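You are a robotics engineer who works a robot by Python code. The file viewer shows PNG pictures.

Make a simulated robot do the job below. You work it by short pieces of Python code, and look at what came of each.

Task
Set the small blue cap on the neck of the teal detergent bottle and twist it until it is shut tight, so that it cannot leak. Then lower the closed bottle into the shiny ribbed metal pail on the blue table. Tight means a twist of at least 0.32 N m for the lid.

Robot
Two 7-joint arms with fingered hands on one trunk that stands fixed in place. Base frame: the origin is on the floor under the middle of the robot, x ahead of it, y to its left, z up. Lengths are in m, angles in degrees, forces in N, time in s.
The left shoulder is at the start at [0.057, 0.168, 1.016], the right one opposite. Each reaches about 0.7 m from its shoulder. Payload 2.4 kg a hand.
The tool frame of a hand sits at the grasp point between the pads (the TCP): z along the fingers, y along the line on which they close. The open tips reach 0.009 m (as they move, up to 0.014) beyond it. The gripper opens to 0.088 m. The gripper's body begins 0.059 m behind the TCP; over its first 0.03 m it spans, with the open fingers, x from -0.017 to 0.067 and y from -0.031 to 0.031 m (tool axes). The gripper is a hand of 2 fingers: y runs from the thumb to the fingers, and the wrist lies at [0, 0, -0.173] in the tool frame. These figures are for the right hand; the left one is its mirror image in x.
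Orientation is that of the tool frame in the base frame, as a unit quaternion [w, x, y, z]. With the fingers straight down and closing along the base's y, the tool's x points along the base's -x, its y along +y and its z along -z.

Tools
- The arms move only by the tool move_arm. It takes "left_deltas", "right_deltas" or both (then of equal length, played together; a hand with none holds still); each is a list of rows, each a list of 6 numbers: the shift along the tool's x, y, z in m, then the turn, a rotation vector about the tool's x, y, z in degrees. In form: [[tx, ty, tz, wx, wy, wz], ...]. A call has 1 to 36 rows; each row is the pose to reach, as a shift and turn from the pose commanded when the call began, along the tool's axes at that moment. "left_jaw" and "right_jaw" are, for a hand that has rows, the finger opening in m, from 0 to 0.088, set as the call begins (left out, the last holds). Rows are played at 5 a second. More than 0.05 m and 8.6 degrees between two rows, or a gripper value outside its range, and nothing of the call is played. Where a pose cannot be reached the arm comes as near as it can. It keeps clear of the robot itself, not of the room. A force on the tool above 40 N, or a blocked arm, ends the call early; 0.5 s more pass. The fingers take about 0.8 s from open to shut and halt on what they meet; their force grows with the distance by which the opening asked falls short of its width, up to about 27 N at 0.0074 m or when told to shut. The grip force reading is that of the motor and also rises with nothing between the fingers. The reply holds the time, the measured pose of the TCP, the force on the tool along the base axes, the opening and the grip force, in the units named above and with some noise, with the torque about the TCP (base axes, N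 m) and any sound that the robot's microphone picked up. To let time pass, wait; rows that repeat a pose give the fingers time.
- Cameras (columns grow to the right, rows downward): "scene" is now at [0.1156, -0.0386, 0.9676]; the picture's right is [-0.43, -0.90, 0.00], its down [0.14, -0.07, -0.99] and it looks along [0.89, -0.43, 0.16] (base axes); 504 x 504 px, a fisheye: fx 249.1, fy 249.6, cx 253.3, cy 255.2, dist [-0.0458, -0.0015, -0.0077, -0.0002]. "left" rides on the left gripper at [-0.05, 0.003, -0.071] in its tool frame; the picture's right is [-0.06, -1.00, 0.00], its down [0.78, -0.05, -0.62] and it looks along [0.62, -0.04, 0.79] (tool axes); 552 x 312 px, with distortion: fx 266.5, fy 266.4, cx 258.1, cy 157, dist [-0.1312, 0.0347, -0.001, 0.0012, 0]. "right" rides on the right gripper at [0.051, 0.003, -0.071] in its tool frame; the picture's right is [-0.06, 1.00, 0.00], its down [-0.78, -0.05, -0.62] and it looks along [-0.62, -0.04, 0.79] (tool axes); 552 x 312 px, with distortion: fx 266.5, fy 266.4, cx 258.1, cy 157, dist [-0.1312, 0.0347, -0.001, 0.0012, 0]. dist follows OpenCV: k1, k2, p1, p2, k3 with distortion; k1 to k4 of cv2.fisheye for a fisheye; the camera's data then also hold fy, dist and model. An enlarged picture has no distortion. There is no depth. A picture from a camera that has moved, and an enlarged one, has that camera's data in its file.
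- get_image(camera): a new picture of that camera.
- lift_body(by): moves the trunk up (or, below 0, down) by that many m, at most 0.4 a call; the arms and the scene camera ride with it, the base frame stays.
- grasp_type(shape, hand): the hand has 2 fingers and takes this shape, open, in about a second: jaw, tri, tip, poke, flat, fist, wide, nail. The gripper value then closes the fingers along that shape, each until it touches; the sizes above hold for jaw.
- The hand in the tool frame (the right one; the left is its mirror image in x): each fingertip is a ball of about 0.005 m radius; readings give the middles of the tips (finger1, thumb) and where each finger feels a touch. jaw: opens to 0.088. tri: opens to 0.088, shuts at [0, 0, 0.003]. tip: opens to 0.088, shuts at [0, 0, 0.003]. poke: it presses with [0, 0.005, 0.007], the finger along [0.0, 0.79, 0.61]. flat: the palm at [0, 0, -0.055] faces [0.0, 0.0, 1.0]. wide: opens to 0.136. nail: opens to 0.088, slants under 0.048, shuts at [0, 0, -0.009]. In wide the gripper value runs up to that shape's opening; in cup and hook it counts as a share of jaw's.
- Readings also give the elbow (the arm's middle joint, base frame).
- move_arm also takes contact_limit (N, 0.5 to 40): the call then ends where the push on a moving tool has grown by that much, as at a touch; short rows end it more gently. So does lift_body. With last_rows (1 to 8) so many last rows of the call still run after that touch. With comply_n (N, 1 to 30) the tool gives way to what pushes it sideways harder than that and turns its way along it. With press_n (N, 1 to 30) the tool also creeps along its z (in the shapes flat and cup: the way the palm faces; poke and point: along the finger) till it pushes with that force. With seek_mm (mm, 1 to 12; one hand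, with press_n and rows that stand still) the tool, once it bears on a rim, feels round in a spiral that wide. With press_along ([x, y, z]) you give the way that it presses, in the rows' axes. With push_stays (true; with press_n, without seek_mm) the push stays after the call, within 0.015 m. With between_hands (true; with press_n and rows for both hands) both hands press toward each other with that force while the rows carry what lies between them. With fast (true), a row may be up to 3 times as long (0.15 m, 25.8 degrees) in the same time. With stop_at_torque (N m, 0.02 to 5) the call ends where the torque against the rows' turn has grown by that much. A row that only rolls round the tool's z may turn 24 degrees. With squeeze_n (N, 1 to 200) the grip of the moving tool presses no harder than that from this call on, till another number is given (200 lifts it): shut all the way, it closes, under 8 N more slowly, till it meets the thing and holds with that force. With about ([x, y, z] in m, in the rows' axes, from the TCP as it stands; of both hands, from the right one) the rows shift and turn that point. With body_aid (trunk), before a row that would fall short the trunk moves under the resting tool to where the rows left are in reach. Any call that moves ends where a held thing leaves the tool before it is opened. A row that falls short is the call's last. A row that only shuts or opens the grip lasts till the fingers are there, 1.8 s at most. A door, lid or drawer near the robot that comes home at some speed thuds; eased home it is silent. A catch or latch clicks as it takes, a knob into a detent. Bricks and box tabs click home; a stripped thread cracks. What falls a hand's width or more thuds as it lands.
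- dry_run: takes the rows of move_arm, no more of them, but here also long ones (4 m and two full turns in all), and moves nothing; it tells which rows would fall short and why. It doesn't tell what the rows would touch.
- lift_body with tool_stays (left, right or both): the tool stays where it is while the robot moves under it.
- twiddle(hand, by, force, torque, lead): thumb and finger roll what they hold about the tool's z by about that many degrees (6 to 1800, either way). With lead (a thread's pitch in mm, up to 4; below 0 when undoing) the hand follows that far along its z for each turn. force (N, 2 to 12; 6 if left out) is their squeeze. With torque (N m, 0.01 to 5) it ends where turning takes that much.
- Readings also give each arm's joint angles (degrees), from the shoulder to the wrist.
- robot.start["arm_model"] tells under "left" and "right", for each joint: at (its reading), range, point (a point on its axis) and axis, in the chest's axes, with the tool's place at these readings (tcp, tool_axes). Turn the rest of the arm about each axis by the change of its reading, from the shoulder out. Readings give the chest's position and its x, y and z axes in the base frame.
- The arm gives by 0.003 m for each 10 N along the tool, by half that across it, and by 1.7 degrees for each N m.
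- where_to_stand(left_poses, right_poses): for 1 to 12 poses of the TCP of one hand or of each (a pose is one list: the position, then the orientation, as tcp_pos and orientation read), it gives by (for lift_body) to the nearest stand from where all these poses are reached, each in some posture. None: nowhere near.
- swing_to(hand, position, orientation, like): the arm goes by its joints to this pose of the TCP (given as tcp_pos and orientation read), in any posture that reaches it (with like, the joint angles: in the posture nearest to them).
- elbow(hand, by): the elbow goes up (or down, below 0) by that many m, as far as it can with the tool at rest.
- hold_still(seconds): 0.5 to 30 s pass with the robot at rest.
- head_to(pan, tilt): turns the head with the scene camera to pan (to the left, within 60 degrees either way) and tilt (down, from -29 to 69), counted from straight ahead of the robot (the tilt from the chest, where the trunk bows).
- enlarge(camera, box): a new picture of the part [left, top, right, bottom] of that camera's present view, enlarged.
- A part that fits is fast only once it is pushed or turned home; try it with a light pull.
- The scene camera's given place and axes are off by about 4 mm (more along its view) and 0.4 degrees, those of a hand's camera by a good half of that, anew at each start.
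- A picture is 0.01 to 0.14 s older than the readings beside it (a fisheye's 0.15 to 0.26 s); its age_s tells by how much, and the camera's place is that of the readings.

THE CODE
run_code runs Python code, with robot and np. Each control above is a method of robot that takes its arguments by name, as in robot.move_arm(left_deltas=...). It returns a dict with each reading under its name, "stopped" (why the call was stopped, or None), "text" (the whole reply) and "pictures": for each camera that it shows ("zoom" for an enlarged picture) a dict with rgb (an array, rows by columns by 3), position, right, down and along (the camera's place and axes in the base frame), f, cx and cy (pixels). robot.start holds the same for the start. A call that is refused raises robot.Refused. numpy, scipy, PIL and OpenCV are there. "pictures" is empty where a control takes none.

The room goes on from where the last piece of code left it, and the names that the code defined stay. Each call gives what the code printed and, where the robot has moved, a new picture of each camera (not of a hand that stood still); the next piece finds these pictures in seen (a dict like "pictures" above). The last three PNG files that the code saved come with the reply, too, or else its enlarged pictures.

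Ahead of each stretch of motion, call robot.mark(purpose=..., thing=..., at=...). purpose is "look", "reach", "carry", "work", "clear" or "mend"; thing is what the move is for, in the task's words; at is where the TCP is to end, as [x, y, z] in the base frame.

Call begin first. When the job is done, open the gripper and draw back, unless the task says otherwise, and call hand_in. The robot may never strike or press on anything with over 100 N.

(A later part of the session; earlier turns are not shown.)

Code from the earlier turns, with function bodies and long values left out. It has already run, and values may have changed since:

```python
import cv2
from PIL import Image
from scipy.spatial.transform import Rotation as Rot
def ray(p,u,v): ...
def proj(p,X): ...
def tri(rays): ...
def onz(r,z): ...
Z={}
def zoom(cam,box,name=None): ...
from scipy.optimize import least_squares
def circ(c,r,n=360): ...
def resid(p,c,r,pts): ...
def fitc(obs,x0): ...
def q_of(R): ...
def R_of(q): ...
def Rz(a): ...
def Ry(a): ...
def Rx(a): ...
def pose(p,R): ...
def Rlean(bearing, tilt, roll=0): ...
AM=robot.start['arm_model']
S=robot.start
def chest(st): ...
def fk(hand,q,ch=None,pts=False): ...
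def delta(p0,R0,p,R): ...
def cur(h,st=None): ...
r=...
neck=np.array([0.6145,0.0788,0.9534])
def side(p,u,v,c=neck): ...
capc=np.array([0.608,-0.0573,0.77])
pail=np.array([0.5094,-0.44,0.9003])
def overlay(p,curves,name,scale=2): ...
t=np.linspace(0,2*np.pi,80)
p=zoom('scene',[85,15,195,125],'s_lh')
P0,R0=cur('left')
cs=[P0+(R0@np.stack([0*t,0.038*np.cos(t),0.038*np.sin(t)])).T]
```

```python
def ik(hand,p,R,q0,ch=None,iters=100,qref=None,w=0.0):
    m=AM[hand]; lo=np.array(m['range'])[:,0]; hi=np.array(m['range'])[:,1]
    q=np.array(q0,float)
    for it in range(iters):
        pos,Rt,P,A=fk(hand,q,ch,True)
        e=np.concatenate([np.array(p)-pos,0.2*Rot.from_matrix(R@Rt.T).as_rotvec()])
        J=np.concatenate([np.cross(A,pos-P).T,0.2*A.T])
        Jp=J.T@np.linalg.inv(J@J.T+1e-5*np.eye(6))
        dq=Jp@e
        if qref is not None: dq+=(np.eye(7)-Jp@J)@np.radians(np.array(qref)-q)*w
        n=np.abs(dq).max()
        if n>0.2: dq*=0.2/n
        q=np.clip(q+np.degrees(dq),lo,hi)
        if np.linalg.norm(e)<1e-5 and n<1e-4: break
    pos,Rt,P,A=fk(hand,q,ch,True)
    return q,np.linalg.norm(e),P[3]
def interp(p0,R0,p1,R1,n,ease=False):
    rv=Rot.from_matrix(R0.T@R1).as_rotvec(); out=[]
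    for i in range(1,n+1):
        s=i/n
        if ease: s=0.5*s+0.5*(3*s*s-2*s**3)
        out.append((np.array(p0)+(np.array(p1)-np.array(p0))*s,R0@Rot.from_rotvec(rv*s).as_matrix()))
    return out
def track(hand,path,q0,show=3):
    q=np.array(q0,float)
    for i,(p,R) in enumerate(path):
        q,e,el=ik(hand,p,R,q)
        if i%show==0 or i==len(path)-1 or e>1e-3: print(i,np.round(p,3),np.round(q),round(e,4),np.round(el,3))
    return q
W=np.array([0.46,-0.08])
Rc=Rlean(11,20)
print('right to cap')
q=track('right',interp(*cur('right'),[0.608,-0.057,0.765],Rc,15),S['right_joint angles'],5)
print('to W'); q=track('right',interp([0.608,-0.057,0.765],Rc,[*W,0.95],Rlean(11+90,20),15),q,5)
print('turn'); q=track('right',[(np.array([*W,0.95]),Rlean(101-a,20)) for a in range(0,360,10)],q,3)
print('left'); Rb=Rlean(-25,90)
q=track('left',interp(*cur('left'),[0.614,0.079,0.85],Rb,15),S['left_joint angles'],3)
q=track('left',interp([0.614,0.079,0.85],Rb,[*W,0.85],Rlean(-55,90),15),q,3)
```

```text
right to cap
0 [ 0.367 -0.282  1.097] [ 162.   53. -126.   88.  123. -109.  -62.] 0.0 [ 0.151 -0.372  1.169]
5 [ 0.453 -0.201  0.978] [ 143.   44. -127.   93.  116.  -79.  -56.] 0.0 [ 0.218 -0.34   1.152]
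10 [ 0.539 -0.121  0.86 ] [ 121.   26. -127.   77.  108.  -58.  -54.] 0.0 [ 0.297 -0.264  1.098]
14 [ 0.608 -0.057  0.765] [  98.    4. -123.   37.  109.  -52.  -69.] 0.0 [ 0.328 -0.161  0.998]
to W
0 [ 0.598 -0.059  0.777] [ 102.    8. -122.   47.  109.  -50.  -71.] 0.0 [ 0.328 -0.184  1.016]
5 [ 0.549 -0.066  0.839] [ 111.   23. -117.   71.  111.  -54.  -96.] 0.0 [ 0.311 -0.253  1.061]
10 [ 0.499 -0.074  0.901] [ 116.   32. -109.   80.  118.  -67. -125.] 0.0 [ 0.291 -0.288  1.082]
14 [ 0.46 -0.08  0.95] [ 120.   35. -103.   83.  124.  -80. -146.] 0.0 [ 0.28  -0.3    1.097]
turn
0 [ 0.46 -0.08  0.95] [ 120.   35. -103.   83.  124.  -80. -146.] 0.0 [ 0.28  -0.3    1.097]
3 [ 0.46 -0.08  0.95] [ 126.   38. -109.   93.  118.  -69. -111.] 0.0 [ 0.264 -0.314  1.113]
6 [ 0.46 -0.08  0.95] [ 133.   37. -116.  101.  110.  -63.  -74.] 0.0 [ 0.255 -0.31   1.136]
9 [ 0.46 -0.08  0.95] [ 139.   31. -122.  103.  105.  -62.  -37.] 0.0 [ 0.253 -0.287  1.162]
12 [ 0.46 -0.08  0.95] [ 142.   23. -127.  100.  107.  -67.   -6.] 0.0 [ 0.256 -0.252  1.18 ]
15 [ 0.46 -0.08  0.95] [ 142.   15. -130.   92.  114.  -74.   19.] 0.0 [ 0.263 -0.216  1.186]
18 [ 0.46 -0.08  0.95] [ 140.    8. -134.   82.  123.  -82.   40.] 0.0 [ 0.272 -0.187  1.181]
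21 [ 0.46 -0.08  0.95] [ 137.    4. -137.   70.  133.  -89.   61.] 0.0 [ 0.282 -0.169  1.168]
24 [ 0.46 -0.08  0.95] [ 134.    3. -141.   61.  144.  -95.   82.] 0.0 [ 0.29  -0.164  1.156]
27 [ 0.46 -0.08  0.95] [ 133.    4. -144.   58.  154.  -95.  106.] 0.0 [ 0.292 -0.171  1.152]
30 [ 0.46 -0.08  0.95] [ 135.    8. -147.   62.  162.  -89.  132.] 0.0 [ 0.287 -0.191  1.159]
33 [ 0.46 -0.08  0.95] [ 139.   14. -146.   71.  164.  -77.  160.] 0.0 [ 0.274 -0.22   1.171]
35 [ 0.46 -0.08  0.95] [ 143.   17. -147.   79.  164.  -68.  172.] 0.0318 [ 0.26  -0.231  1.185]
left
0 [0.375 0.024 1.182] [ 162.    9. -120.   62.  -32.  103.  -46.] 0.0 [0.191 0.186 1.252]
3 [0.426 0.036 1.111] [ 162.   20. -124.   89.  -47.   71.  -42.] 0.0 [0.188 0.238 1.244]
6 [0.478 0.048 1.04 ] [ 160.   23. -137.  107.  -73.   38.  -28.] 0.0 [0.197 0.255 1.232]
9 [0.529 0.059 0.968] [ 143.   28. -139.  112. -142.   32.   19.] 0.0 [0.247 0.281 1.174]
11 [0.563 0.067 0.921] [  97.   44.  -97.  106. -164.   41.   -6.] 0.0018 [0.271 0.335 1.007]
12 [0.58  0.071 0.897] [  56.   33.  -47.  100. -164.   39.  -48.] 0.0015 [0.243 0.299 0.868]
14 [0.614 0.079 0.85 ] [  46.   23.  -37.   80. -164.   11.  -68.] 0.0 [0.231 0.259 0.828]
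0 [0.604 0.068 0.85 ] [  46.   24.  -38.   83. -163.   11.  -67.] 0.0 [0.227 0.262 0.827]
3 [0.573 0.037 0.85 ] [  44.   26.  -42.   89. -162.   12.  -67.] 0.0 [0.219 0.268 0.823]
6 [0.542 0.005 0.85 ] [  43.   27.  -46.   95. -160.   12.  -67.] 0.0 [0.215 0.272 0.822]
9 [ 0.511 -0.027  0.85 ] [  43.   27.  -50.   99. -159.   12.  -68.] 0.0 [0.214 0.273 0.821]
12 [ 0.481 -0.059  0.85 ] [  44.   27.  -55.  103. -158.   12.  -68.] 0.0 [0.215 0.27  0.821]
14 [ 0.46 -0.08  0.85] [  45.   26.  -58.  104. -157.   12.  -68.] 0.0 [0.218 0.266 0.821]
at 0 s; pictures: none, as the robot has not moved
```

```python
CMD={h:cur(h) for h in ('left','right')}
def rows(h,path): 
    p0,R0=CMD[h]; return [delta(p0,R0,p,R) for p,R in path]
def bez(pts,s):
    pts=[np.array(p,float) for p in pts]
    while len(pts)>1: pts=[a*(1-s)+b*s for a,b in zip(pts[:-1],pts[1:])]
    return pts[0]
def ease(s,k=0.6): return (1-k)*s+k*(3*s*s-2*s**3)
def curve(pts,R0,R1,n,k=0.6,rs=(0,1)):
    rv=Rot.from_matrix(R0.T@R1).as_rotvec(); out=[]
    for i in range(1,n+1):
        s=ease(i/n,k); sr=np.clip((s-rs[0])/(rs[1]-rs[0]),0,1)
        out.append((bez(pts,s),R0@Rot.from_rotvec(rv*sr).as_matrix()))
    return out
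def steps(h,path):
    pr=[CMD[h]]+list(path)
    return round(max(np.linalg.norm(a[0]-b[0]) for a,b in zip(pr[:-1],pr[1:])),4),round(max(np.degrees(Rot.from_matrix(a[1].T@b[1]).magnitude()) for a,b in zip(pr[:-1],pr[1:])),2)
def dry(left=None,right=None):
    kw={}
    if left: kw['left_deltas']=rows('left',left); print('L steps',steps('left',left))
    if right: kw['right_deltas']=rows('right',right); print('R steps',steps('right',right))
    r=robot.dry_run(**kw); print(r['text']); return r
LOG=[]
def go(left=None,right=None,**kw):
    global S
    if left: kw['left_deltas']=rows('left',left)
    if right: kw['right_deltas']=rows('right',right)
    r=robot.move_arm(**kw); S=r; LOG.append(r)
    for h,pa in (('left',left),('right',right)):
        if pa:
            if r['stopped'] is None and 'press_n' not in kw and 'comply_n' not in kw: CMD[h]=(np.array(pa[-1][0]),pa[-1][1])
            else: CMD[h]=cur(h,r)
    print(r['text']); return r
Rb=Rlean(-25,90); Rc=Rlean(11,20)
Bg=np.array([0.6145,0.0785,0.85]); Cg=np.array([0.608,-0.0575,0.763])
preL=Bg-0.075*Rb[:,2]; preR=Cg-0.06*Rc[:,2]
n=17
pL=curve([CMD['left'][0],[0.42,0.10,1.10],[0.47,0.145,0.88],preL],CMD['left'][1],Rb,n,k=0.4)
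pR=curve([CMD['right'][0],[0.46,-0.20,1.05],preR-0.08*Rc[:,2],preR],CMD['right'][1],Rc,n,k=0.6)
dry(pL,pR)
dry(pL+interp(preL,Rb,Bg+0.005*Rb[:,2],Rb,3),pR+interp(preR,Rc,Cg,Rc,3))
```

```text
L steps (np.float64(0.0345), np.float64(6.54))
R steps (np.float64(0.0397), np.float64(1.75))
every row is in reach
left fingertips at the last pose, as now bent (base frame): [[0.568, 0.154, 0.851], [0.526, 0.064, 0.851]]
right fingertips at the last pose, as now bent (base frame): [[0.579, -0.011, 0.816], [0.597, -0.108, 0.817]]
L steps (np.float64(0.0345), np.float64(6.54))
R steps (np.float64(0.0397), np.float64(1.75))
every row is in reach
left fingertips at the last pose, as now bent (base frame): [[0.641, 0.12, 0.851], [0.599, 0.031, 0.851]]
right fingertips at the last pose, as now bent (base frame): [[0.599, -0.008, 0.759], [0.618, -0.104, 0.761]]
at 0 s; pictures: scene
```

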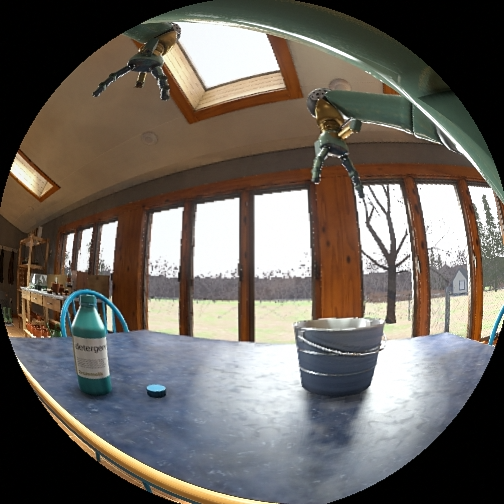

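```python
W=np.array([0.46,-0.08])
for yaw0,bW in ((101,-45),(111,-35)):
    RbW=Rlean(bW,90)
    L=[pL[5],pL[11],pL[-1],(Bg,Rb),(Bg+[0,0,0.015],Rb),(np.array([0.54,0.0,0.865]),Rlean((bW-25)/2,90)),(np.array([*W,0.865]),RbW),(np.array([*W,0.85]),RbW)]
    Rr=[pR[5],pR[11],pR[-1],(Cg,Rc),(np.array([0.56,-0.12,0.92]),Rlean(25,20)),(np.array([0.49,-0.12,1.0]),Rlean(60,20)),(np.array([*W,1.0]),Rlean(yaw0,20)),(np.array([*W,0.952]),Rlean(yaw0,20))]
    for a in range(30,331,30):
        Rr.append((np.array([*W,0.95]),Rlean(yaw0-a,20))); L.append(L[-1])
    # unwrap is not needed: rows are absolute turns from the start
    dry(L,Rr)
```

```text
L steps (np.float64(0.1893), np.float64(38.37))
R steps (np.float64(0.2165), np.float64(41.0))
right hand would fall short: row 18, 19 (row 18: joint 6, 7 at its end (1 is at the shoulder); short by 0.003 m and 26.0 degrees; another posture of the arm reaches the last pose; with body_aid the robot looks for a place from which the rows are in reach)
left fingertips at the last pose, as now bent (base frame): [[0.495, -0.047, 0.851], [0.425, -0.117, 0.851]]
right fingertips at the last pose, as now bent (base frame): [[0.421, -0.109, 0.946], [0.495, -0.045, 0.947]]
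L steps (np.float64(0.1893), np.float64(38.37))
R steps (np.float64(0.2165), np.float64(51.0))
left hand would fall short: row 7, 8, 9, 10, 11, 12, 13, 14, 15, 16 (row 7: the arm would meet the robot's body; short by 0.01 m and 0.0 degrees; another posture of the arm reaches the last pose; with body_aid the robot looks for a place from which the rows are in reach)
right hand would fall short: row 18, 19 (row 18: joint 6, 7 at its end (1 is at the shoulder); short by 0.004 m and 36.0 degrees; another posture of the arm reaches the last pose; with body_aid the robot looks for a place from which the rows are in reach)
left fingertips at the last pose, as now bent (base frame): [[0.489, -0.041, 0.851], [0.432, -0.122, 0.851]]
right fingertips at the last pose, as now bent (base frame): [[0.427, -0.115, 0.946], [0.489, -0.039, 0.947]]
at 0 s; pictures: scene
```

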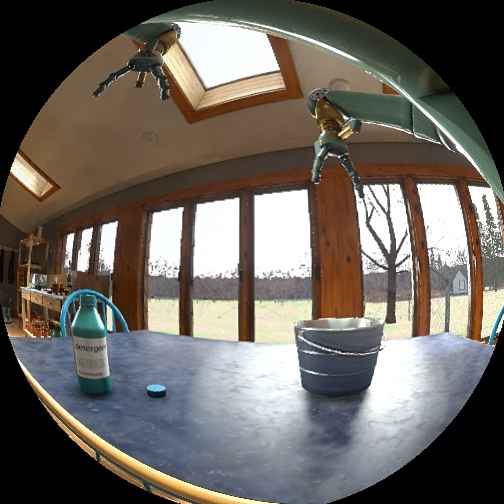

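```python
robot.mark(purpose='reach',thing='teal detergent bottle (left hand) and small blue cap (right hand)',at=[float(x) for x in preR])
r=go(pL,pR,left_jaw=0.088,right_jaw=0.06)
```

```text
clock: 5.0
left_tcp_pos: [0.5458, 0.1101, 0.8519]
left_orientation: [0.69, 0.152, 0.69, -0.156]
left_wrist_force: [0.8, 0.2, 0.6]
left_torque: [-0.01, -0.03, -0.03]
left_gripper_width: 0.0876
left_finger_force: 0.1
left_shape: jaw
left_fingertips: [[-0.0001, 0.0486, 0.0024], [0.0006, -0.0498, 0.0037]]
left_joint angles: [30.2, 31.5, -27.9, 103.5, -165.2, 17.5, -66.8]
left_elbow: [0.1667, 0.2985, 0.8045]
right_tcp_pos: [0.5899, -0.0599, 0.8197]
right_orientation: [0.174, -0.096, 0.98, 0.017]
right_wrist_force: [0.4, 0.3, -0.6]
right_torque: [0.02, -0.02, -0.02]
right_gripper_width: 0.0593
right_finger_force: 0.1
right_shape: jaw
right_fingertips: [[0.0011, 0.0347, 0.004], [0.0004, -0.0352, 0.0019]]
right_joint angles: [110.6, 11.9, -124.3, 58.9, 106.2, -52.7, -57.1]
right_elbow: [0.3247, -0.201, 1.0595]
left joints allow a turn about the tool's z of: [100.0, -180.0]
right joints allow a turn about the tool's z of: [230.0, -110.0]
trunk travel left (down, up): [-0.247, 0.602]
chest position: [0.0416, 0.0006, 1.0194]
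chest axes: [[0.9882, -0.0001, -0.1531], [0.0, 1.0, -0.0005], [0.1531, 0.0005, 0.9882]]
head pan, tilt: [-25.7, -9.4]
at 5 s; pictures: scene, right, left
```

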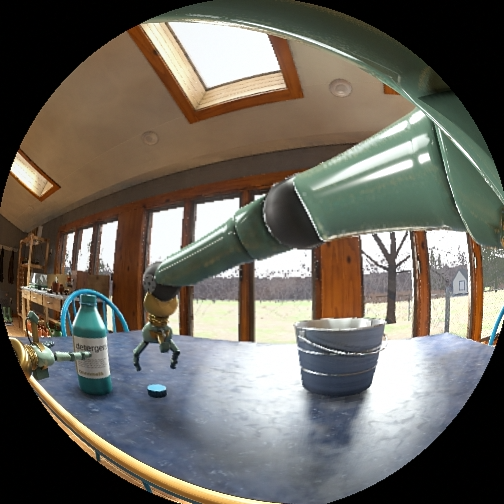

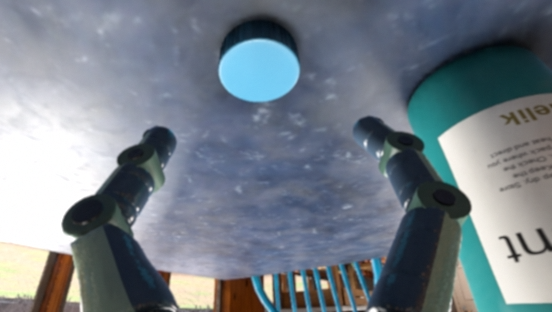

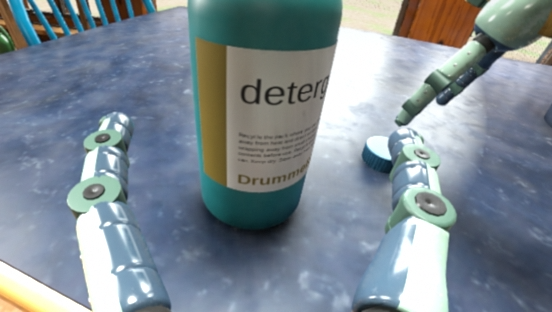

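```python
Z['r0']=seen['right'];Z['l0']=seen['left']
p=zoom('right',[175,10,345,110],'r_cap2')
p=zoom('left',[335,110,455,185],'l_cap2')
p=zoom('scene',[125,330,195,400],'s_cap2')
for k in ('r_cap2','l_cap2','s_cap2'): print(k,Z[k]['position'],Z[k]['along'])
```

```text
r_cap2 2.92 times; it has an f, cx and cy of its own 777.9 270.6 452.1 (315, 552, 3)
l_cap2 3.91 times; it has an f, cx and cy of its own 1041.4 -288.8 196.4 (315, 552, 3)
s_cap2 4.45 times; it has an f, cx and cy of its own 1107.4 768.8 -351.4 (504, 504, 3)
r_cap2 [ 0.5191 -0.07    0.87  ] [ 0.8409  0.1248 -0.5266]
l_cap2 [0.4818 0.1433 0.9016] [ 0.6947 -0.3714 -0.616 ]
s_cap2 [ 0.1166 -0.0369  0.9674] [ 0.8894 -0.4285  0.1594]
at 5 s; pictures: 096_zoom.png, 097_zoom.png, 098_zoom.png
```

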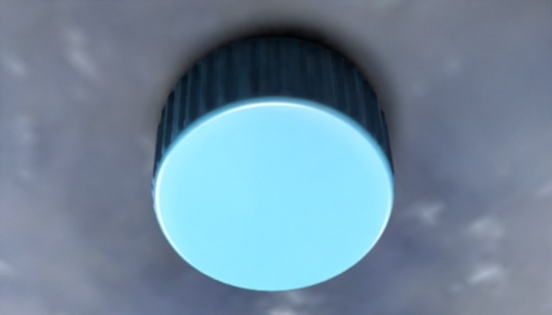

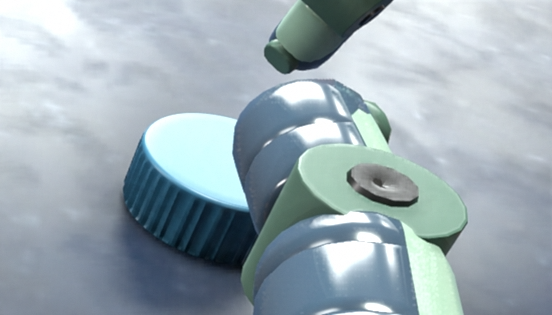

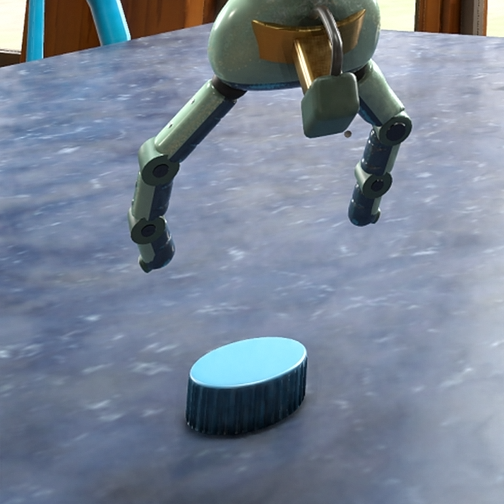

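```python
o1=(Z['r_cap2'],[(154,195),(394,195),(275,98),(274,290),(190,126),(360,127),(185,258),(364,258)])
o2=(Z['l_cap2'],[(142,140),(188,113),(160,170),(200,195),(240,208),(225,117)])
o3=(Z['s_cap2'],[(189,374),(307,352),(277,337),(220,388),(232,345),(265,379)])
print(fitc([o1,o2],[0.608,-0.057,0.77,0.02]))
print(fitc([o1,o2,o3],[0.608,-0.057,0.77,0.02]))
print(fitc([o1,o3],[0.608,-0.057,0.77,0.02]))
x,_=fitc([o1,o2],[0.608,-0.057,0.77,0.02])
def tips(h,st=None):
    st=st or S; p,R=cur(h,st); return p+(R@np.array(st[h+'_fingertips']).T).T
print('tips scene',proj(Z['s_cap2'],tips('right')))
print('tips R',proj(Z['r0'],tips('right')),'tips L',proj(Z['l0'],tips('left')),'R in L',proj(Z['l_cap2'],tips('right')))
overlay(Z['r_cap2'],[circ(x[:3],x[3],60),circ([x[0],x[1],0.754],x[3],60)],'a.png')
overlay(Z['l0'],[circ([0.6145,0.0785,z],0.038,80) for z in (0.756,0.80,0.85,0.88)]+[tips('left')],'b.png')
overlay(Z['r0'],[circ([0.6145,0.0785,z],0.038,80) for z in (0.756,0.80,0.85,0.88)]+[tips('right')],'c.png')
for uv in ((188,20),(193,100),(201,190),(341,10),(322,110),(301,195)): print(side(Z['l0'],*uv))
for uv in ((408,115),(440,190),(480,300)): print(side(Z['r0'],*uv))
```

```text
(array([ 0.6051, -0.0557,  0.7684,  0.0194]), np.float64(2.129674510992819))
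(array([ 0.6048, -0.0558,  0.769 ,  0.0194]), np.float64(3.270099929504236))
(array([ 0.602 , -0.0563,  0.7723,  0.0188]), np.float64(1.5424639868771803))
tips scene [[157.6945 266.8921]
 [361.9516 218.5364]]
tips R [[358.9107 127.1939]
 [154.6888 142.6806]] tips L [[114.9619 129.8746]
 [395.2246 143.8016]] R in L [[291.524   40.6958]
 [470.1373 -50.6913]]
(np.float64(0.0356), np.float64(0.875), np.float64(-12.0))
(np.float64(0.0359), np.float64(0.8317), np.float64(-11.8))
(np.float64(0.036), np.float64(0.7586), np.float64(-11.8))
(np.float64(-0.0397), np.float64(0.8851), np.float64(-41.5))
(np.float64(-0.0411), np.float64(0.8321), np.float64(-42.1))
(np.float64(-0.0406), np.float64(0.7619), np.float64(-41.9))
(np.float64(-0.035), np.float64(0.753), np.float64(45.9))
(np.float64(-0.0338), np.float64(0.8109), np.float64(46.3))
(np.float64(-0.0336), np.float64(0.8704), np.float64(46.4))
at 5 s; pictures: a.png, b.png, c.png
```

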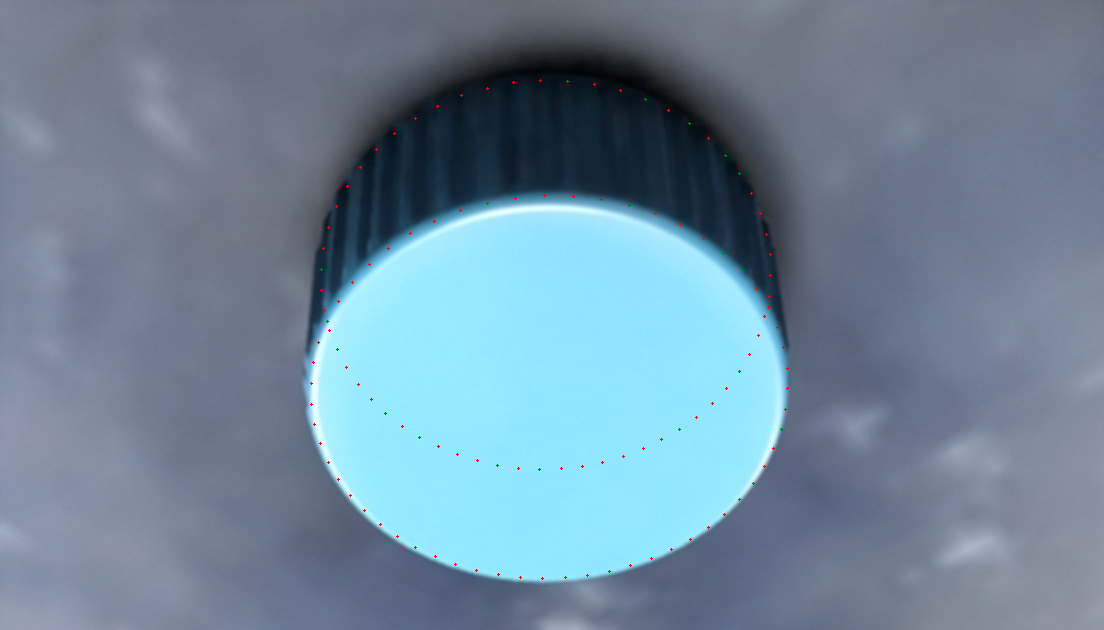

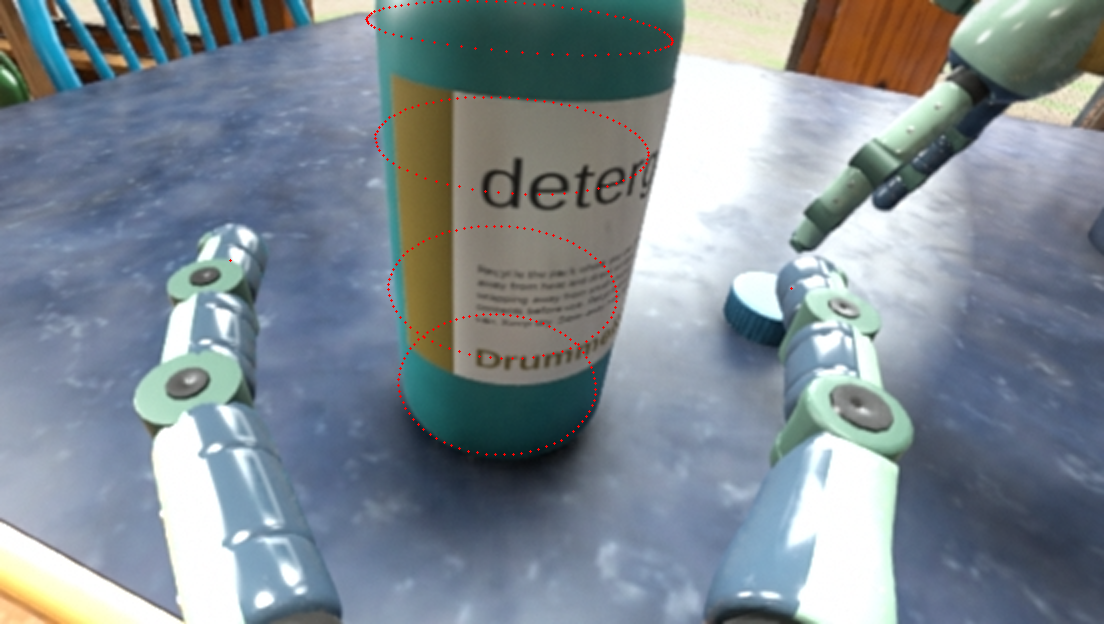

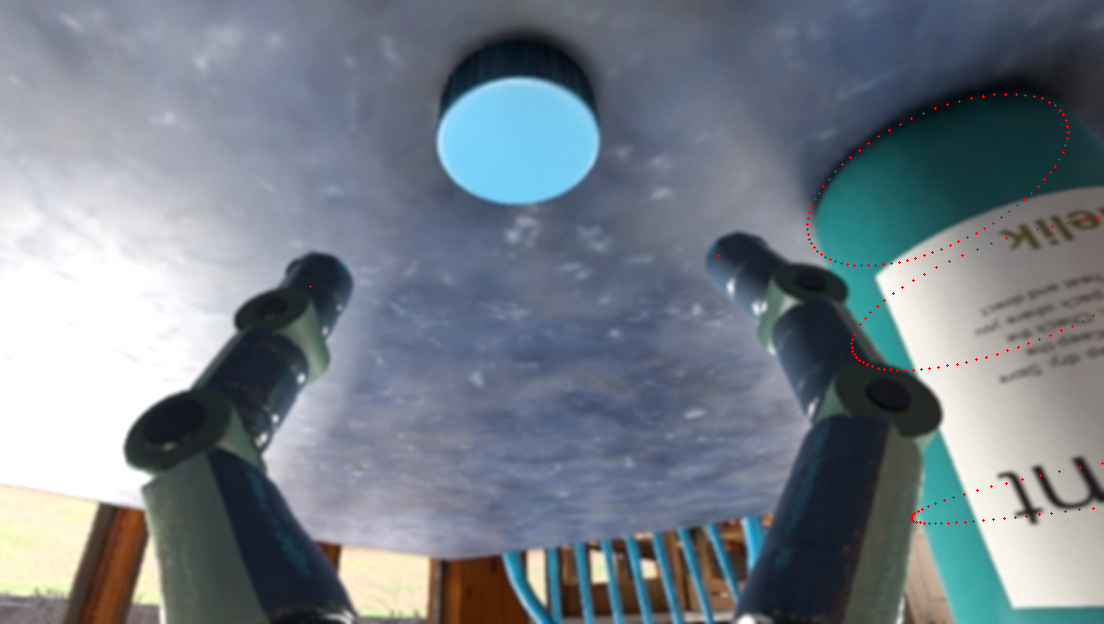

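```python
S1=S
def mosaic(ps,marks,name):
    ims=[]
    for p,m in zip(ps,marks):
        im=p['rgb'].copy()
        for X in m:
            q=proj(p,X)[0]; d=(np.array(X)-p['position'])@p['along']
            cv2.circle(im,(int(round(q[0])),int(round(q[1]))),int(round(0.005*p['f']/d)),(255,0,0),1)
        ims.append(im)
    Image.fromarray(np.concatenate(ims,1)).save(name)
tr=tips('right');tl=tips('left')
a=zoom('right',[325,105,415,156],'rt1');b=zoom('right',[115,117,205,168],'rt2');mosaic([a,b],[tr[:1],tr[1:]],'a.png')
a=zoom('left',[70,103,160,154],'lt1');b=zoom('left',[358,117,448,168],'lt2');mosaic([a,b],[tl[:1],tl[1:]],'b.png')
a=zoom('scene',[128,345,188,385],'st1');b=zoom('scene',[55,335,105,375],'st2');mosaic([a,b],[tr,tl],'c.png')
for k,t in (('rt1',tr[0]),('rt2',tr[1]),('lt1',tl[0]),('lt2',tl[1]),('st1',tr),('st2',tl)): print(k,proj(Z[k],t))
```

```text
rt1 5.68 times; it has an f, cx and cy of its own 1514.2 -382.7 314.8 (315, 552, 3)
rt2 5.75 times; it has an f, cx and cy of its own 1532.8 859.2 243.7 (315, 552, 3)
lt1 5.39 times; it has an f, cx and cy of its own 1437.3 1091.2 321.3 (315, 552, 3)
lt2 5.46 times; it has an f, cx and cy of its own 1455.4 -555.3 240.9 (315, 552, 3)
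st1 5.70 times; it has an f, cx and cy of its own 1419.0 907.2 -493.9 (504, 504, 3)
st2 3.68 times; it has an f, cx and cy of its own 916.2 1172.6 -281.3 (504, 504, 3)
rt1 [[200.9623 142.3278]]
rt2 [[251.3766 159.7952]]
lt1 [[286.4091 169.3278]]
lt2 [[218.7999 166.7442]]
st1 [[124.1418 298.367 ]
 [385.8727 236.405 ]]
st2 [[ 57.728  219.2987]
 [361.9247 217.8766]]
at 5 s; pictures: a.png, b.png, c.png
```

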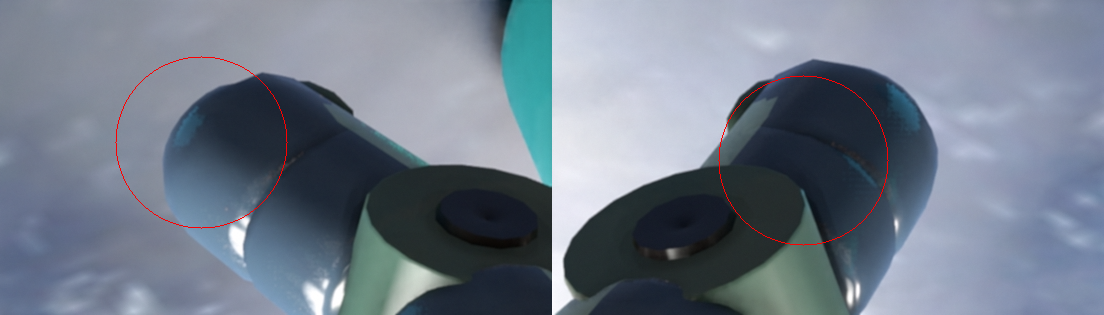

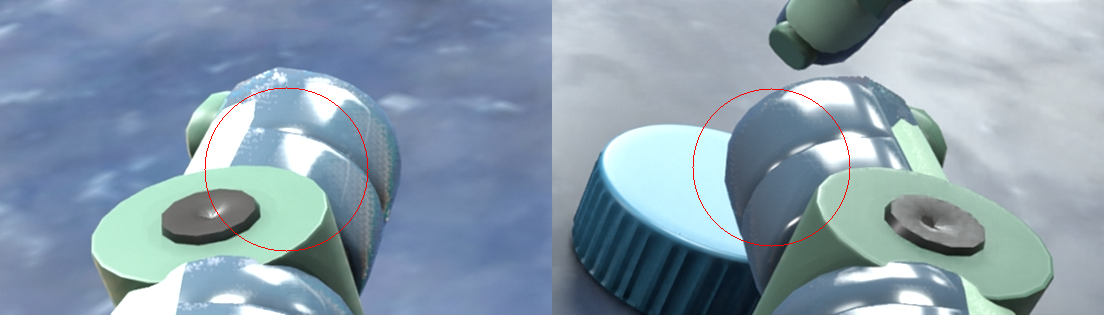

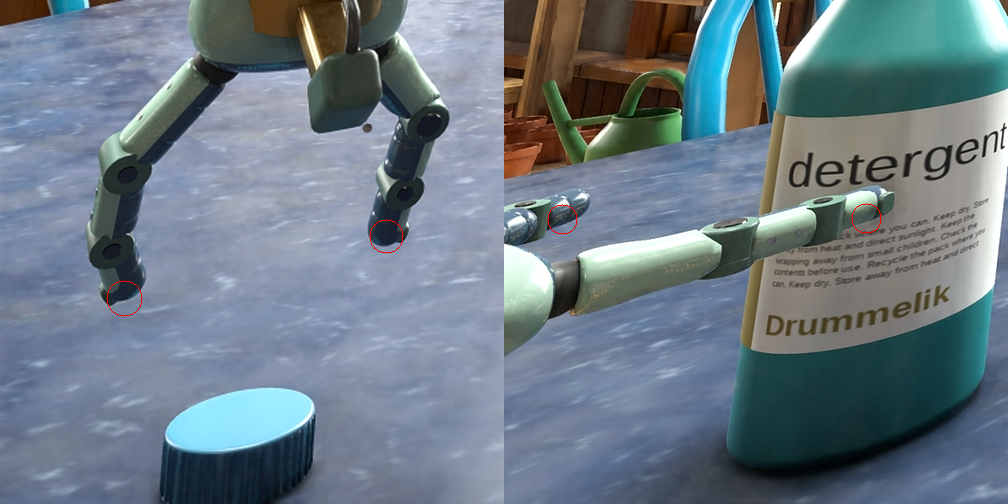

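```python
def fix(p,x):
    C=np.stack([p['right'],p['down'],p['along']],1); C2=C@Rot.from_rotvec(x[3:]).as_matrix()
    q=dict(p); q['position']=np.array(p['position'])+C@x[:3]; q['right'],q['down'],q['along']=C2.T; return q
camof=lambda k:{'s':0,'r':1,'l':2}[k[0]]
def cres(p,c,r,pts):
    out=[]
    P=proj(p,circ(c,r,361)); a=P[:-1];d=P[1:]-a; cc=P.mean(0)
    for q in np.array(pts,float):
        t=np.clip(((q-a)*d).sum(1)/(d*d).sum(1),0,1); N=a+d*t[:,None]; D=np.linalg.norm(N-q,axis=1); i=D.argmin()
        nrm=np.array([d[i,1],-d[i,0]]);nrm/=np.linalg.norm(nrm)
        if nrm@(N[i]-cc)<0: nrm=-nrm
        out.append((q-N[i])@nrm/p['f']*((np.array(c)-p['position'])@p['along']))
    return np.array(out)
def sideres(p,u,v,c,r,sg):
    o,d=ray(p,u,v); d2=d[:2]/np.linalg.norm(d[:2]); w=c[:2]-o[:2]
    return -(d2[0]*w[1]-d2[1]*w[0])-sg*r
def ptres(p,X,uv):
    return (proj(p,X)[0]-np.array(uv))/p['f']*((np.array(X)-p['position'])@p['along'])
PT=[('rt1',tr[0],(257,160)),('rt2',tr[1],(288,152)),('lt1',tl[0],(310,160)),('lt2',tl[1],(263,168)),('st1',tr[0],(124,280)),('st1',tr[1],(388,226)),('st2',tl[0],(71,203)),('st2',tl[1],(371,202)),('l_cap2',tr[0],(295,42))]
t0_=tips('right',robot.start); PT+=[('s_rh',t0_[0],(95,421)),('s_rh',t0_[1],(289,469))]
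capO=[('s_cap',[(181,224),(377,188),(328,162),(230,247),(280,166),(300,239),(220,186),(350,216)]),('r_cap',[(158,203),(220,253),(270,112),(190,142),(290,234),(322,201),(175,239)]),('r_cap2',o1[1]),('l_cap2',o2[1]),('s_cap2',o3[1])]
capB=[('s_cap',[(220,325),(300,313),(260,322)]),('r_cap2',[(272,35),(200,63),(345,60)]),('l_cap2',[(160,237),(200,257),(235,267)])]
neckO=[('s_neck',[(194,188),(367,184),(280,181)]),('r_neck',[(241,231),(417,176),(370,156),(285,254),(300,174),(360,234)])]
sideO=[('s_b2',232,290,1),('s_b2',249,160,1),('s_b2',387,175,-1),('s_b2',378,265,-1),('r_b',365,120,1),('r_b',410,156,1),('l0',188,20,1),('l0',193,100,1),('l0',341,10,-1),('l0',322,110,-1),('r0',440,190,-1),('r0',480,300,-1)]
pailO=[('s_p',[(52,86),(314,99),(130,75),(230,110),(120,102),(250,81)]),('r_p',[(144,150),(402,200),(240,74),(305,280),(170,98),(340,108),(370,258),(240,268),(385,150)])]
def F(x):
    cam=x[:18].reshape(3,6); P=lambda k:fix(Z[k],cam[camof(k)])
    cap=x[18:22]; zt=x[22]; nk=x[23:27]; rb=x[27]; pl=x[28:32]
    out=[cam[0,:3]/0.004,cam[0,3:]/np.radians(0.35),cam[1:,:3].ravel()/0.002,cam[1:,3:].ravel()/np.radians(0.2)]
    for k,X,uv in PT: out.append(ptres(P(k),X,uv)/0.001)
    for k,pts in capO: out.append(cres(P(k),cap[:3],cap[3],pts)/(0.001 if k in('r_cap2','l_cap2') else 0.002))
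    for k,pts in capB: out.append(cres(P(k),[cap[0],cap[1],zt],cap[3],pts)/0.0015)
    for k,pts in neckO: out.append(cres(P(k),nk[:3],nk[3],pts)/0.0015)
    for k,u,v,sg in sideO: out.append([sideres(P(k),u,v,nk[:3],rb,sg)/0.001])
    for k,pts in pailO: out.append(cres(P(k),pl[:3],pl[3],pts)/0.002)
    return np.concatenate(out)
x0=np.concatenate([np.zeros(18),[0.607,-0.057,0.768,0.0197,0.752],[*neck,0.0173,0.038],[*pail,0.106]])
sol=least_squares(F,x0,x_scale=0.001,diff_step=None,jac='3-point')
x=sol.x; CAM=x[:18].reshape(3,6); sd=np.sqrt(np.diag(np.linalg.inv(sol.jac.T@sol.jac)))
print(CAM[:,:3],np.degrees(CAM[:,3:]));print('cap',x[18:23],sd[18:23]);print('neck',x[23:28],sd[23:28]);print('pail',x[28:],sd[28:]);print(np.sqrt((sol.fun**2).mean())); print(sol.fun[18:40])
```

```text
[[ 0.0029  0.0041 -0.0015]
 [-0.0025 -0.0005  0.0014]
 [-0.0014  0.0001  0.0003]] [[ 0.0427 -0.3534  0.1361]
 [ 0.2639  0.037  -0.2265]
 [ 0.0793 -0.0068 -0.0207]]
cap [ 0.6067 -0.0578  0.7659  0.0196  0.7504] [0.0009 0.0006 0.0007 0.0003 0.0009]
neck [0.6126 0.0785 0.9493 0.0171 0.0379] [0.001  0.0005 0.0009 0.0007 0.0003]
pail [ 0.5106 -0.443   0.8961  0.1065] [0.0018 0.0016 0.0013 0.0009]
0.5400720502443533
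[-0.2026 -0.1266 -0.1973  1.1465 -0.1884  0.5034 -1.206  -0.0824  1.4968
  0.2829  0.4675 -1.4036 -0.6534  0.4836 -0.9939  0.4748  0.9868 -0.1154
  0.2363  0.9106 -0.0887  0.0385]
at 5 s; pictures: none, as the robot has not moved
```

```python
cap=np.array([0.6067,-0.0578,0.7659]); ZT=0.7504; neck=np.array([0.6126,0.0785,0.9493]); pail=np.array([0.5106,-0.443,0.8961])
Cg=np.array([cap[0],cap[1],0.7592])-Rc@np.array([0.0006,0,0.003])
Bg=np.array([neck[0],neck[1],0.854])+Rb@np.array([0,0.0005,0.004])
pL=curve([preL,Bg-0.05*Rb[:,2],Bg],Rb,Rb,7,k=0.8); pR=curve([preR,Cg-0.035*Rc[:,2],Cg],Rc,Rc,7,k=0.8)
robot.mark(purpose='reach',thing='teal detergent bottle (left hand) and small blue cap (right hand)',at=[float(x) for x in Cg])
r=go(pL,pR)
print(Bg,Cg)
ok=r['stopped'] is None and np.linalg.norm(r['left_wrist_force'])<2.5 and np.linalg.norm(r['right_wrist_force'])<2.5
if ok: r=go([CMD['left']],[CMD['right']],left_jaw=0.0,right_jaw=0.0,squeeze_n=15)
```

```text
clock: 7.0
left_tcp_pos: [0.614, 0.0769, 0.8542]
left_orientation: [0.69, 0.15, 0.691, -0.154]
left_wrist_force: [-0.2, 0.4, 0.4]
left_torque: [0.0, 0.03, 0.0]
left_gripper_width: 0.0876
left_finger_force: 0.1
left_shape: jaw
left_fingertips: [[-0.0001, 0.0486, 0.0024], [0.0006, -0.0498, 0.0037]]
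left_joint angles: [42.7, 18.4, -28.4, 82.3, -148.0, 14.8, -90.8]
left_elbow: [0.2245, 0.241, 0.8145]
right_tcp_pos: [0.6066, -0.0572, 0.7615]
right_orientation: [0.174, -0.096, 0.98, 0.017]
right_wrist_force: [0.0, -0.8, 0.3]
right_torque: [-0.04, 0.03, -0.04]
right_gripper_width: 0.0593
right_finger_force: 0.1
right_shape: jaw
right_fingertips: [[0.0011, 0.0347, 0.004], [0.0004, -0.0352, 0.0019]]
right_joint angles: [99.4, 6.1, -122.4, 43.0, 106.0, -50.5, -64.4]
right_elbow: [0.3297, -0.1767, 1.0038]
left joints allow a turn about the tool's z of: [100.0, -170.0]
right joints allow a turn about the tool's z of: [240.0, -100.0]
trunk travel left (down, up): [-0.247, 0.602]
chest position: [0.0419, 0.0004, 1.0197]
chest axes: [[0.9882, -0.0001, -0.1533], [0.0, 1.0, -0.0003], [0.1533, 0.0003, 0.9882]]
head pan, tilt: [-25.7, -9.4]
[0.6164 0.0773 0.854 ] [ 0.6062 -0.0579  0.7622]
clock: 9.1
left_tcp_pos: [0.6144, 0.0767, 0.8539]
left_orientation: [0.69, 0.152, 0.691, -0.156]
left_wrist_force: [-1.1, -0.1, 0.1]
left_mean force: [-0.21, -0.2, 0.33]
left_torque: [0.02, -0.01, -0.05]
left_gripper_width: 0.0696
left_finger_force: 15.4
left_shape: jaw
left_fingertips: [[0.0001, 0.0383, 0.0039], [0.0004, -0.0394, 0.0039]]
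left_touch: [[-0.0001, 0.0369, 0.0005], [0.0, -0.0386, 0.0001]]
left_joint angles: [42.8, 18.4, -28.5, 82.0, -147.9, 14.7, -90.8]
left_elbow: [0.2245, 0.241, 0.8145]
right_tcp_pos: [0.6066, -0.0569, 0.7614]
right_orientation: [0.174, -0.096, 0.98, 0.017]
right_wrist_force: [-0.8, -0.2, 1.2]
right_mean force: [-0.05, 0.17, 0.16]
right_torque: [-0.07, -0.01, 0.03]
right_gripper_width: 0.0308
right_finger_force: 14.9
right_shape: jaw
right_fingertips: [[-0.0001, 0.013, 0.0036], [0.0011, -0.031, 0.003]]
right_touch: [[0.0001, 0.0113, 0.0039], [0.0005, -0.0275, 0.0025]]
right_joint angles: [99.2, 5.9, -122.4, 42.7, 106.1, -50.6, -64.6]
right_elbow: [0.3297, -0.1767, 1.0038]
left joints allow a turn about the tool's z of: [100.0, -170.0]
right joints allow a turn about the tool's z of: [240.0, -100.0]
trunk travel left (down, up): [-0.247, 0.602]
chest position: [0.0417, 0.0003, 1.0197]
chest axes: [[0.9882, -0.0001, -0.1531], [0.0, 1.0, -0.0002], [0.1531, 0.0002, 0.9882]]
head pan, tilt: [-25.7, -9.4]
at 9 s; pictures: scene, right, left
```

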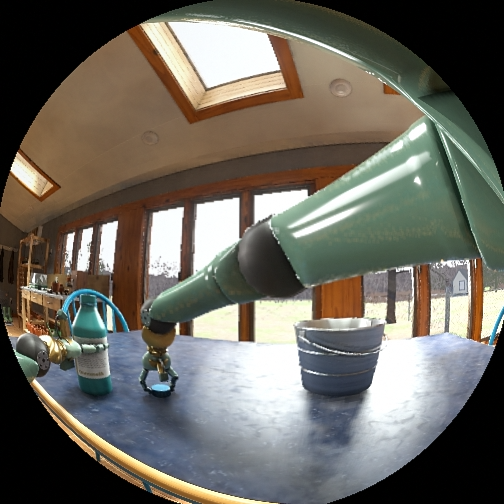

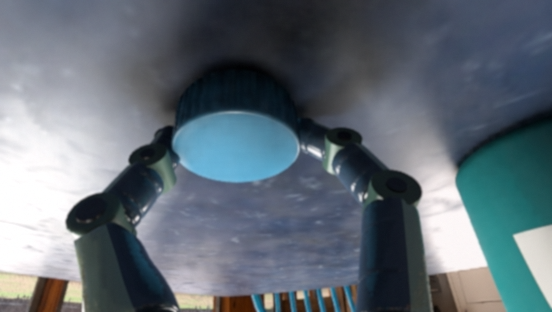

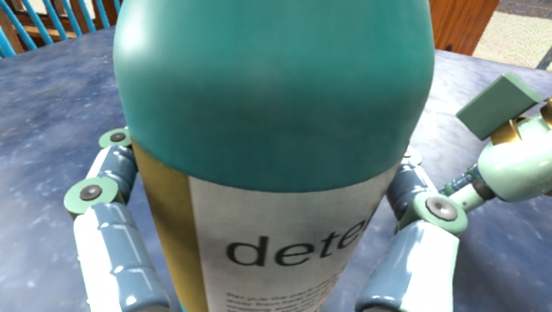

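```python
def zf(cam,box,name=None):
    p=fix(zoom(cam,box),CAM[{'scene':0,'right':1,'left':2}[cam]]); 
    if name: Z[name]=p
    return p
a=zf('right',[130,45,370,195],'A'); b=zf('scene',[135,360,185,410],'B')
```

```text
None 2.00 times; it has an f, cx and cy of its own 532.0 294.4 235.7 (315, 552, 3)
None 5.56 times; it has an f, cx and cy of its own 1384.2 902.3 -644.9 (504, 504, 3)
at 9 s; pictures: 108_zoom.png, 109_zoom.png
```

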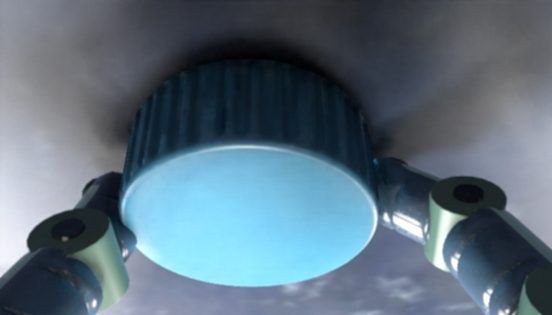

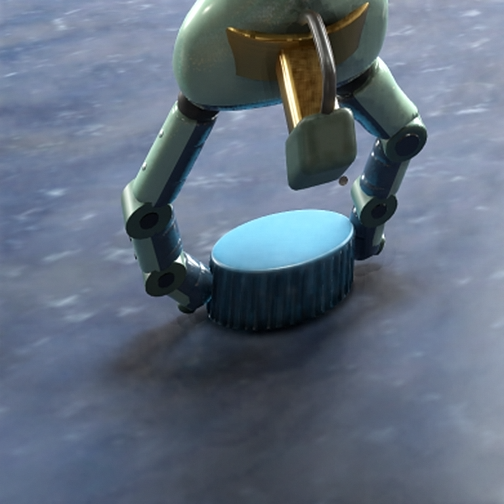

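```python
cT=np.array([0.0003,-0.0081,0.0032])   # cap centre (grip level) in the right tool frame
def capPose(c,yaw,tilt=20):
    R=Rlean(yaw,tilt); return (np.array(c)-R@cT,R)
W=np.array([0.465,-0.075])
bT=np.array([0,-0.0007,-0.001])
def botPose(xy,z,b):
    R=Rlean(b,90); return (np.array([xy[0],xy[1],z])-R@bT,R)
def plan(W,bW,yaw0):
    B0=CMD['left'][0]+CMD['left'][1]@bT; C0=CMD['right'][0]+CMD['right'][1]@cT
    L=[];Rr=[]
    n=22
    for i in range(1,n+1):
        s=i/n
        sl=np.clip((s-0.25)/0.75,0,1); sl=ease(sl,0.9)
        zl=B0[2]+0.015*ease(np.clip(s/0.25,0,1),1)-0.010*ease(np.clip((s-0.8)/0.2,0,1),1)
        L.append(botPose(B0[:2]+(W-B0[:2])*sl,zl,-25+(bW+25)*sl))
        sr=ease(s,0.6)
        c=bez([C0,C0+[-0.01,-0.01,0.17],[0.52,-0.17,1.04],[W[0],W[1],0.99]],sr)
        Rr.append(capPose(c,11+(yaw0-11)*ease(np.clip((s-0.1)/0.9,0,1),0.5)))
    return L,Rr
for bW,yaw0 in ((-48,115),(-48,125)):
    L,Rr=plan(W,bW,yaw0)
    print(steps('left',L),steps('right',Rr))
    L2=L[1::2]+[botPose(W,0.854,bW)]; R2=Rr[1::2]+[capPose([*W,0.945],yaw0)]
    for a in range(20,341,20): L2.append(L2[-1]);R2.append(capPose([*W,0.943],yaw0-a))
    dry(L2,R2)
for l,rr in zip(L,Rr): print(l[0],rr[0],np.linalg.norm(l[0][:2]-rr[0][:2]).round(3))
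```

```text
(np.float64(0.0188), np.float64(2.02)) (np.float64(0.023), np.float64(6.56))
L steps (np.float64(0.0372), np.float64(3.99))
R steps (np.float64(0.0459), np.float64(20.0))
right hand would fall short: row 27, 28, 29 (row 27: joint 6, 7 at its end (1 is at the shoulder); short by 0.001 m and 42.0 degrees; another posture of the arm reaches the last pose; with body_aid the robot looks for a place from which the rows are in reach)
left fingertips at the last pose, as now bent (base frame): [[0.495, -0.052, 0.855], [0.437, -0.104, 0.855]]
right fingertips at the last pose, as now bent (base frame): [[0.449, -0.087, 0.943], [0.48, -0.057, 0.943]]
(np.float64(0.0188), np.float64(2.02)) (np.float64(0.023), np.float64(7.19))
L steps (np.float64(0.0372), np.float64(3.99))
R steps (np.float64(0.0459), np.float64(20.0))
right hand would fall short: row 27, 28, 29 (row 27: joint 6, 7 at its end (1 is at the shoulder); short by 0.002 m and 52.0 degrees; another posture of the arm reaches the last pose; with body_aid the robot looks for a place from which the rows are in reach)
left fingertips at the last pose, as now bent (base frame): [[0.495, -0.052, 0.855], [0.437, -0.104, 0.855]]
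right fingertips at the last pose, as now bent (base frame): [[0.451, -0.09, 0.942], [0.477, -0.054, 0.943]]
[0.6164 0.0773 0.8553] [ 0.6055 -0.0587  0.7733] 0.136
[0.6164 0.0773 0.8585] [ 0.6042 -0.06    0.7874] 0.138
[0.6164 0.0773 0.8625] [ 0.6019 -0.0622  0.8042] 0.14
[0.6164 0.0773 0.8663] [ 0.5986 -0.0654  0.823 ] 0.144
[0.6164 0.0773 0.8687] [ 0.5942 -0.0695  0.8432] 0.148
[0.6156 0.0764 0.869 ] [ 0.5887 -0.0747  0.8642] 0.153
[0.6119 0.0727 0.869 ] [ 0.5821 -0.0806  0.8853] 0.156
[0.6058 0.0665 0.869 ] [ 0.5744 -0.0871  0.906 ] 0.157
[0.5976 0.0581 0.869 ] [ 0.5657 -0.0938  0.9257] 0.155
[0.5877 0.048  0.869 ] [ 0.5563 -0.1004  0.9439] 0.152
[0.5764 0.0366 0.869 ] [ 0.5462 -0.1064  0.9602] 0.146
[0.5641 0.0241 0.869 ] [ 0.5358 -0.1113  0.9741] 0.138
[0.5512 0.011  0.869 ] [ 0.5253 -0.1148  0.9855] 0.128
[ 0.538  -0.0024  0.869 ] [ 0.5149 -0.1166  0.9943] 0.117
[ 0.5249 -0.0156  0.869 ] [ 0.5049 -0.1166  1.0004] 0.103
[ 0.5123 -0.0285  0.869 ] [ 0.4955 -0.1146  1.0039] 0.088
[ 0.5005 -0.0405  0.869 ] [ 0.4868 -0.1108  1.0052] 0.072
[ 0.4898 -0.0513  0.8688] [ 0.4791 -0.1055  1.0045] 0.055
[ 0.4807 -0.0605  0.8666] [ 0.4723 -0.0992  1.0024] 0.04
[ 0.4735 -0.0679  0.8633] [ 0.4667 -0.0924  0.9995] 0.025
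[ 0.4685 -0.0729  0.8603] [ 0.4622 -0.0859  0.9961] 0.014
[ 0.4662 -0.0753  0.859 ] [ 0.4588 -0.0803  0.9931] 0.009
at 9 s; pictures: scene
```

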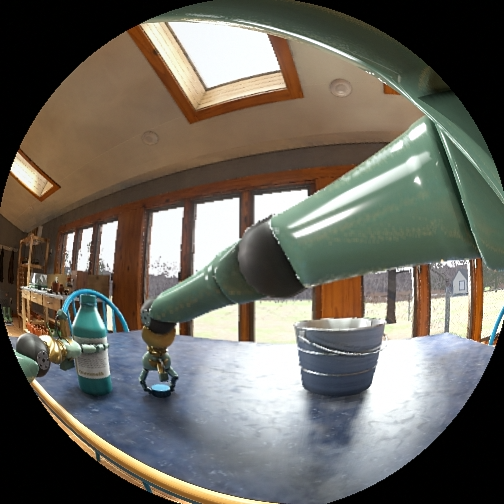

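```python
bW,yaw0=-48,113
L,Rr=plan(W,bW,yaw0)
robot.mark(purpose='carry',thing='small blue cap and teal detergent bottle, together within reach of both hands',at=[float(x) for x in Rr[-1][0]])
r=go(L[:5],Rr[:5])
```

```text
clock: 10.7
left_tcp_pos: [0.6151, 0.079, 0.8699]
left_orientation: [0.69, 0.151, 0.691, -0.154]
left_wrist_force: [0.0, 0.3, -4.5]
left_torque: [0.01, 0.0, -0.01]
left_gripper_width: 0.069
left_finger_force: 15.3
left_shape: jaw
left_fingertips: [[0.0001, 0.0383, 0.0039], [0.0004, -0.0394, 0.0039]]
left_touch: [[0.0009, 0.0371, 0.0009], [0.0004, -0.0374, -0.0007]]
left_joint angles: [43.0, 17.7, -26.1, 84.4, -147.2, 18.4, -92.5]
left_elbow: [0.225, 0.2374, 0.8134]
right_tcp_pos: [0.5935, -0.0684, 0.8433]
right_orientation: [0.171, -0.179, 0.968, 0.03]
right_wrist_force: [0.0, -1.1, -0.1]
right_torque: [0.01, -0.03, 0.03]
right_gripper_width: 0.0307
right_finger_force: 14.4
right_shape: jaw
right_fingertips: [[-0.0001, 0.013, 0.0036], [-0.0002, -0.0297, 0.0029]]
right_touch: [[0.0, 0.0112, 0.004], [0.0005, -0.028, 0.0015]]
right_joint angles: [111.1, 15.3, -119.2, 58.3, 107.9, -56.0, -71.5]
right_elbow: [0.3223, -0.2164, 1.0583]
left joints allow a turn about the tool's z of: [100.0, -160.0]
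right joints allow a turn about the tool's z of: [250.0, -100.0]
trunk travel left (down, up): [-0.247, 0.602]
chest position: [0.0423, -0.0005, 1.0183]
chest axes: [[0.988, 0.0, -0.1541], [0.0, 1.0, -0.0002], [0.1541, 0.0002, 0.988]]
head pan, tilt: [-25.7, -9.4]
at 11 s; pictures: scene, right, left
```

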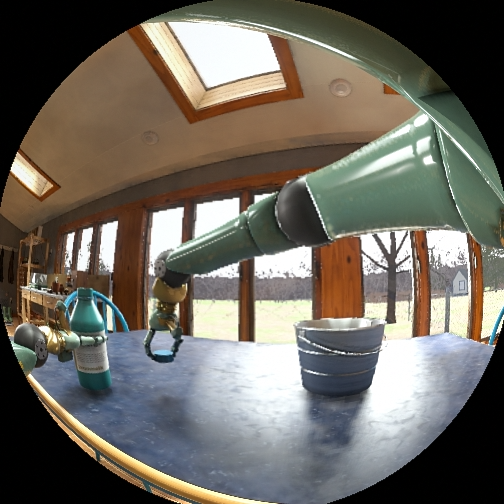

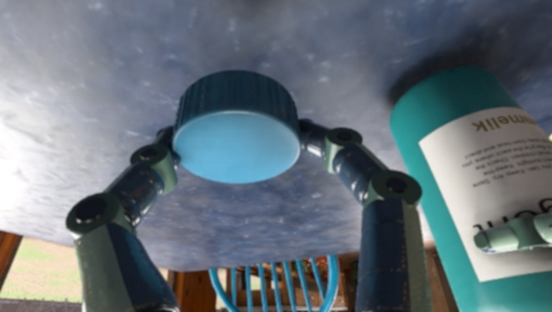

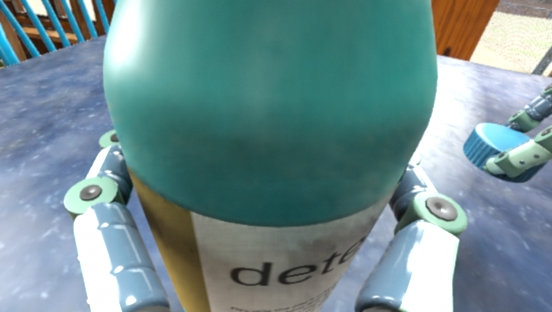

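```python
a=zf('scene',[55,278,135,398],'A'); b=zf('right',[370,50,552,312],'B')
cs=[circ([neck[0],neck[1],z+0.015],0.038,80) for z in (0.752,0.80,0.87)]+[circ(neck+[0,0,0.015],0.0171,40)]
overlay(a,cs,'a.png');overlay(b,cs,'b.png')
```

```text
None 2.23 times; it has an f, cx and cy of its own 556.4 786.9 -56.1 (504, 504, 3)
None 1.05 times; it has an f, cx and cy of its own 281.1 196.2 127.6 (315, 552, 3)
at 11 s; pictures: a.png, b.png
```

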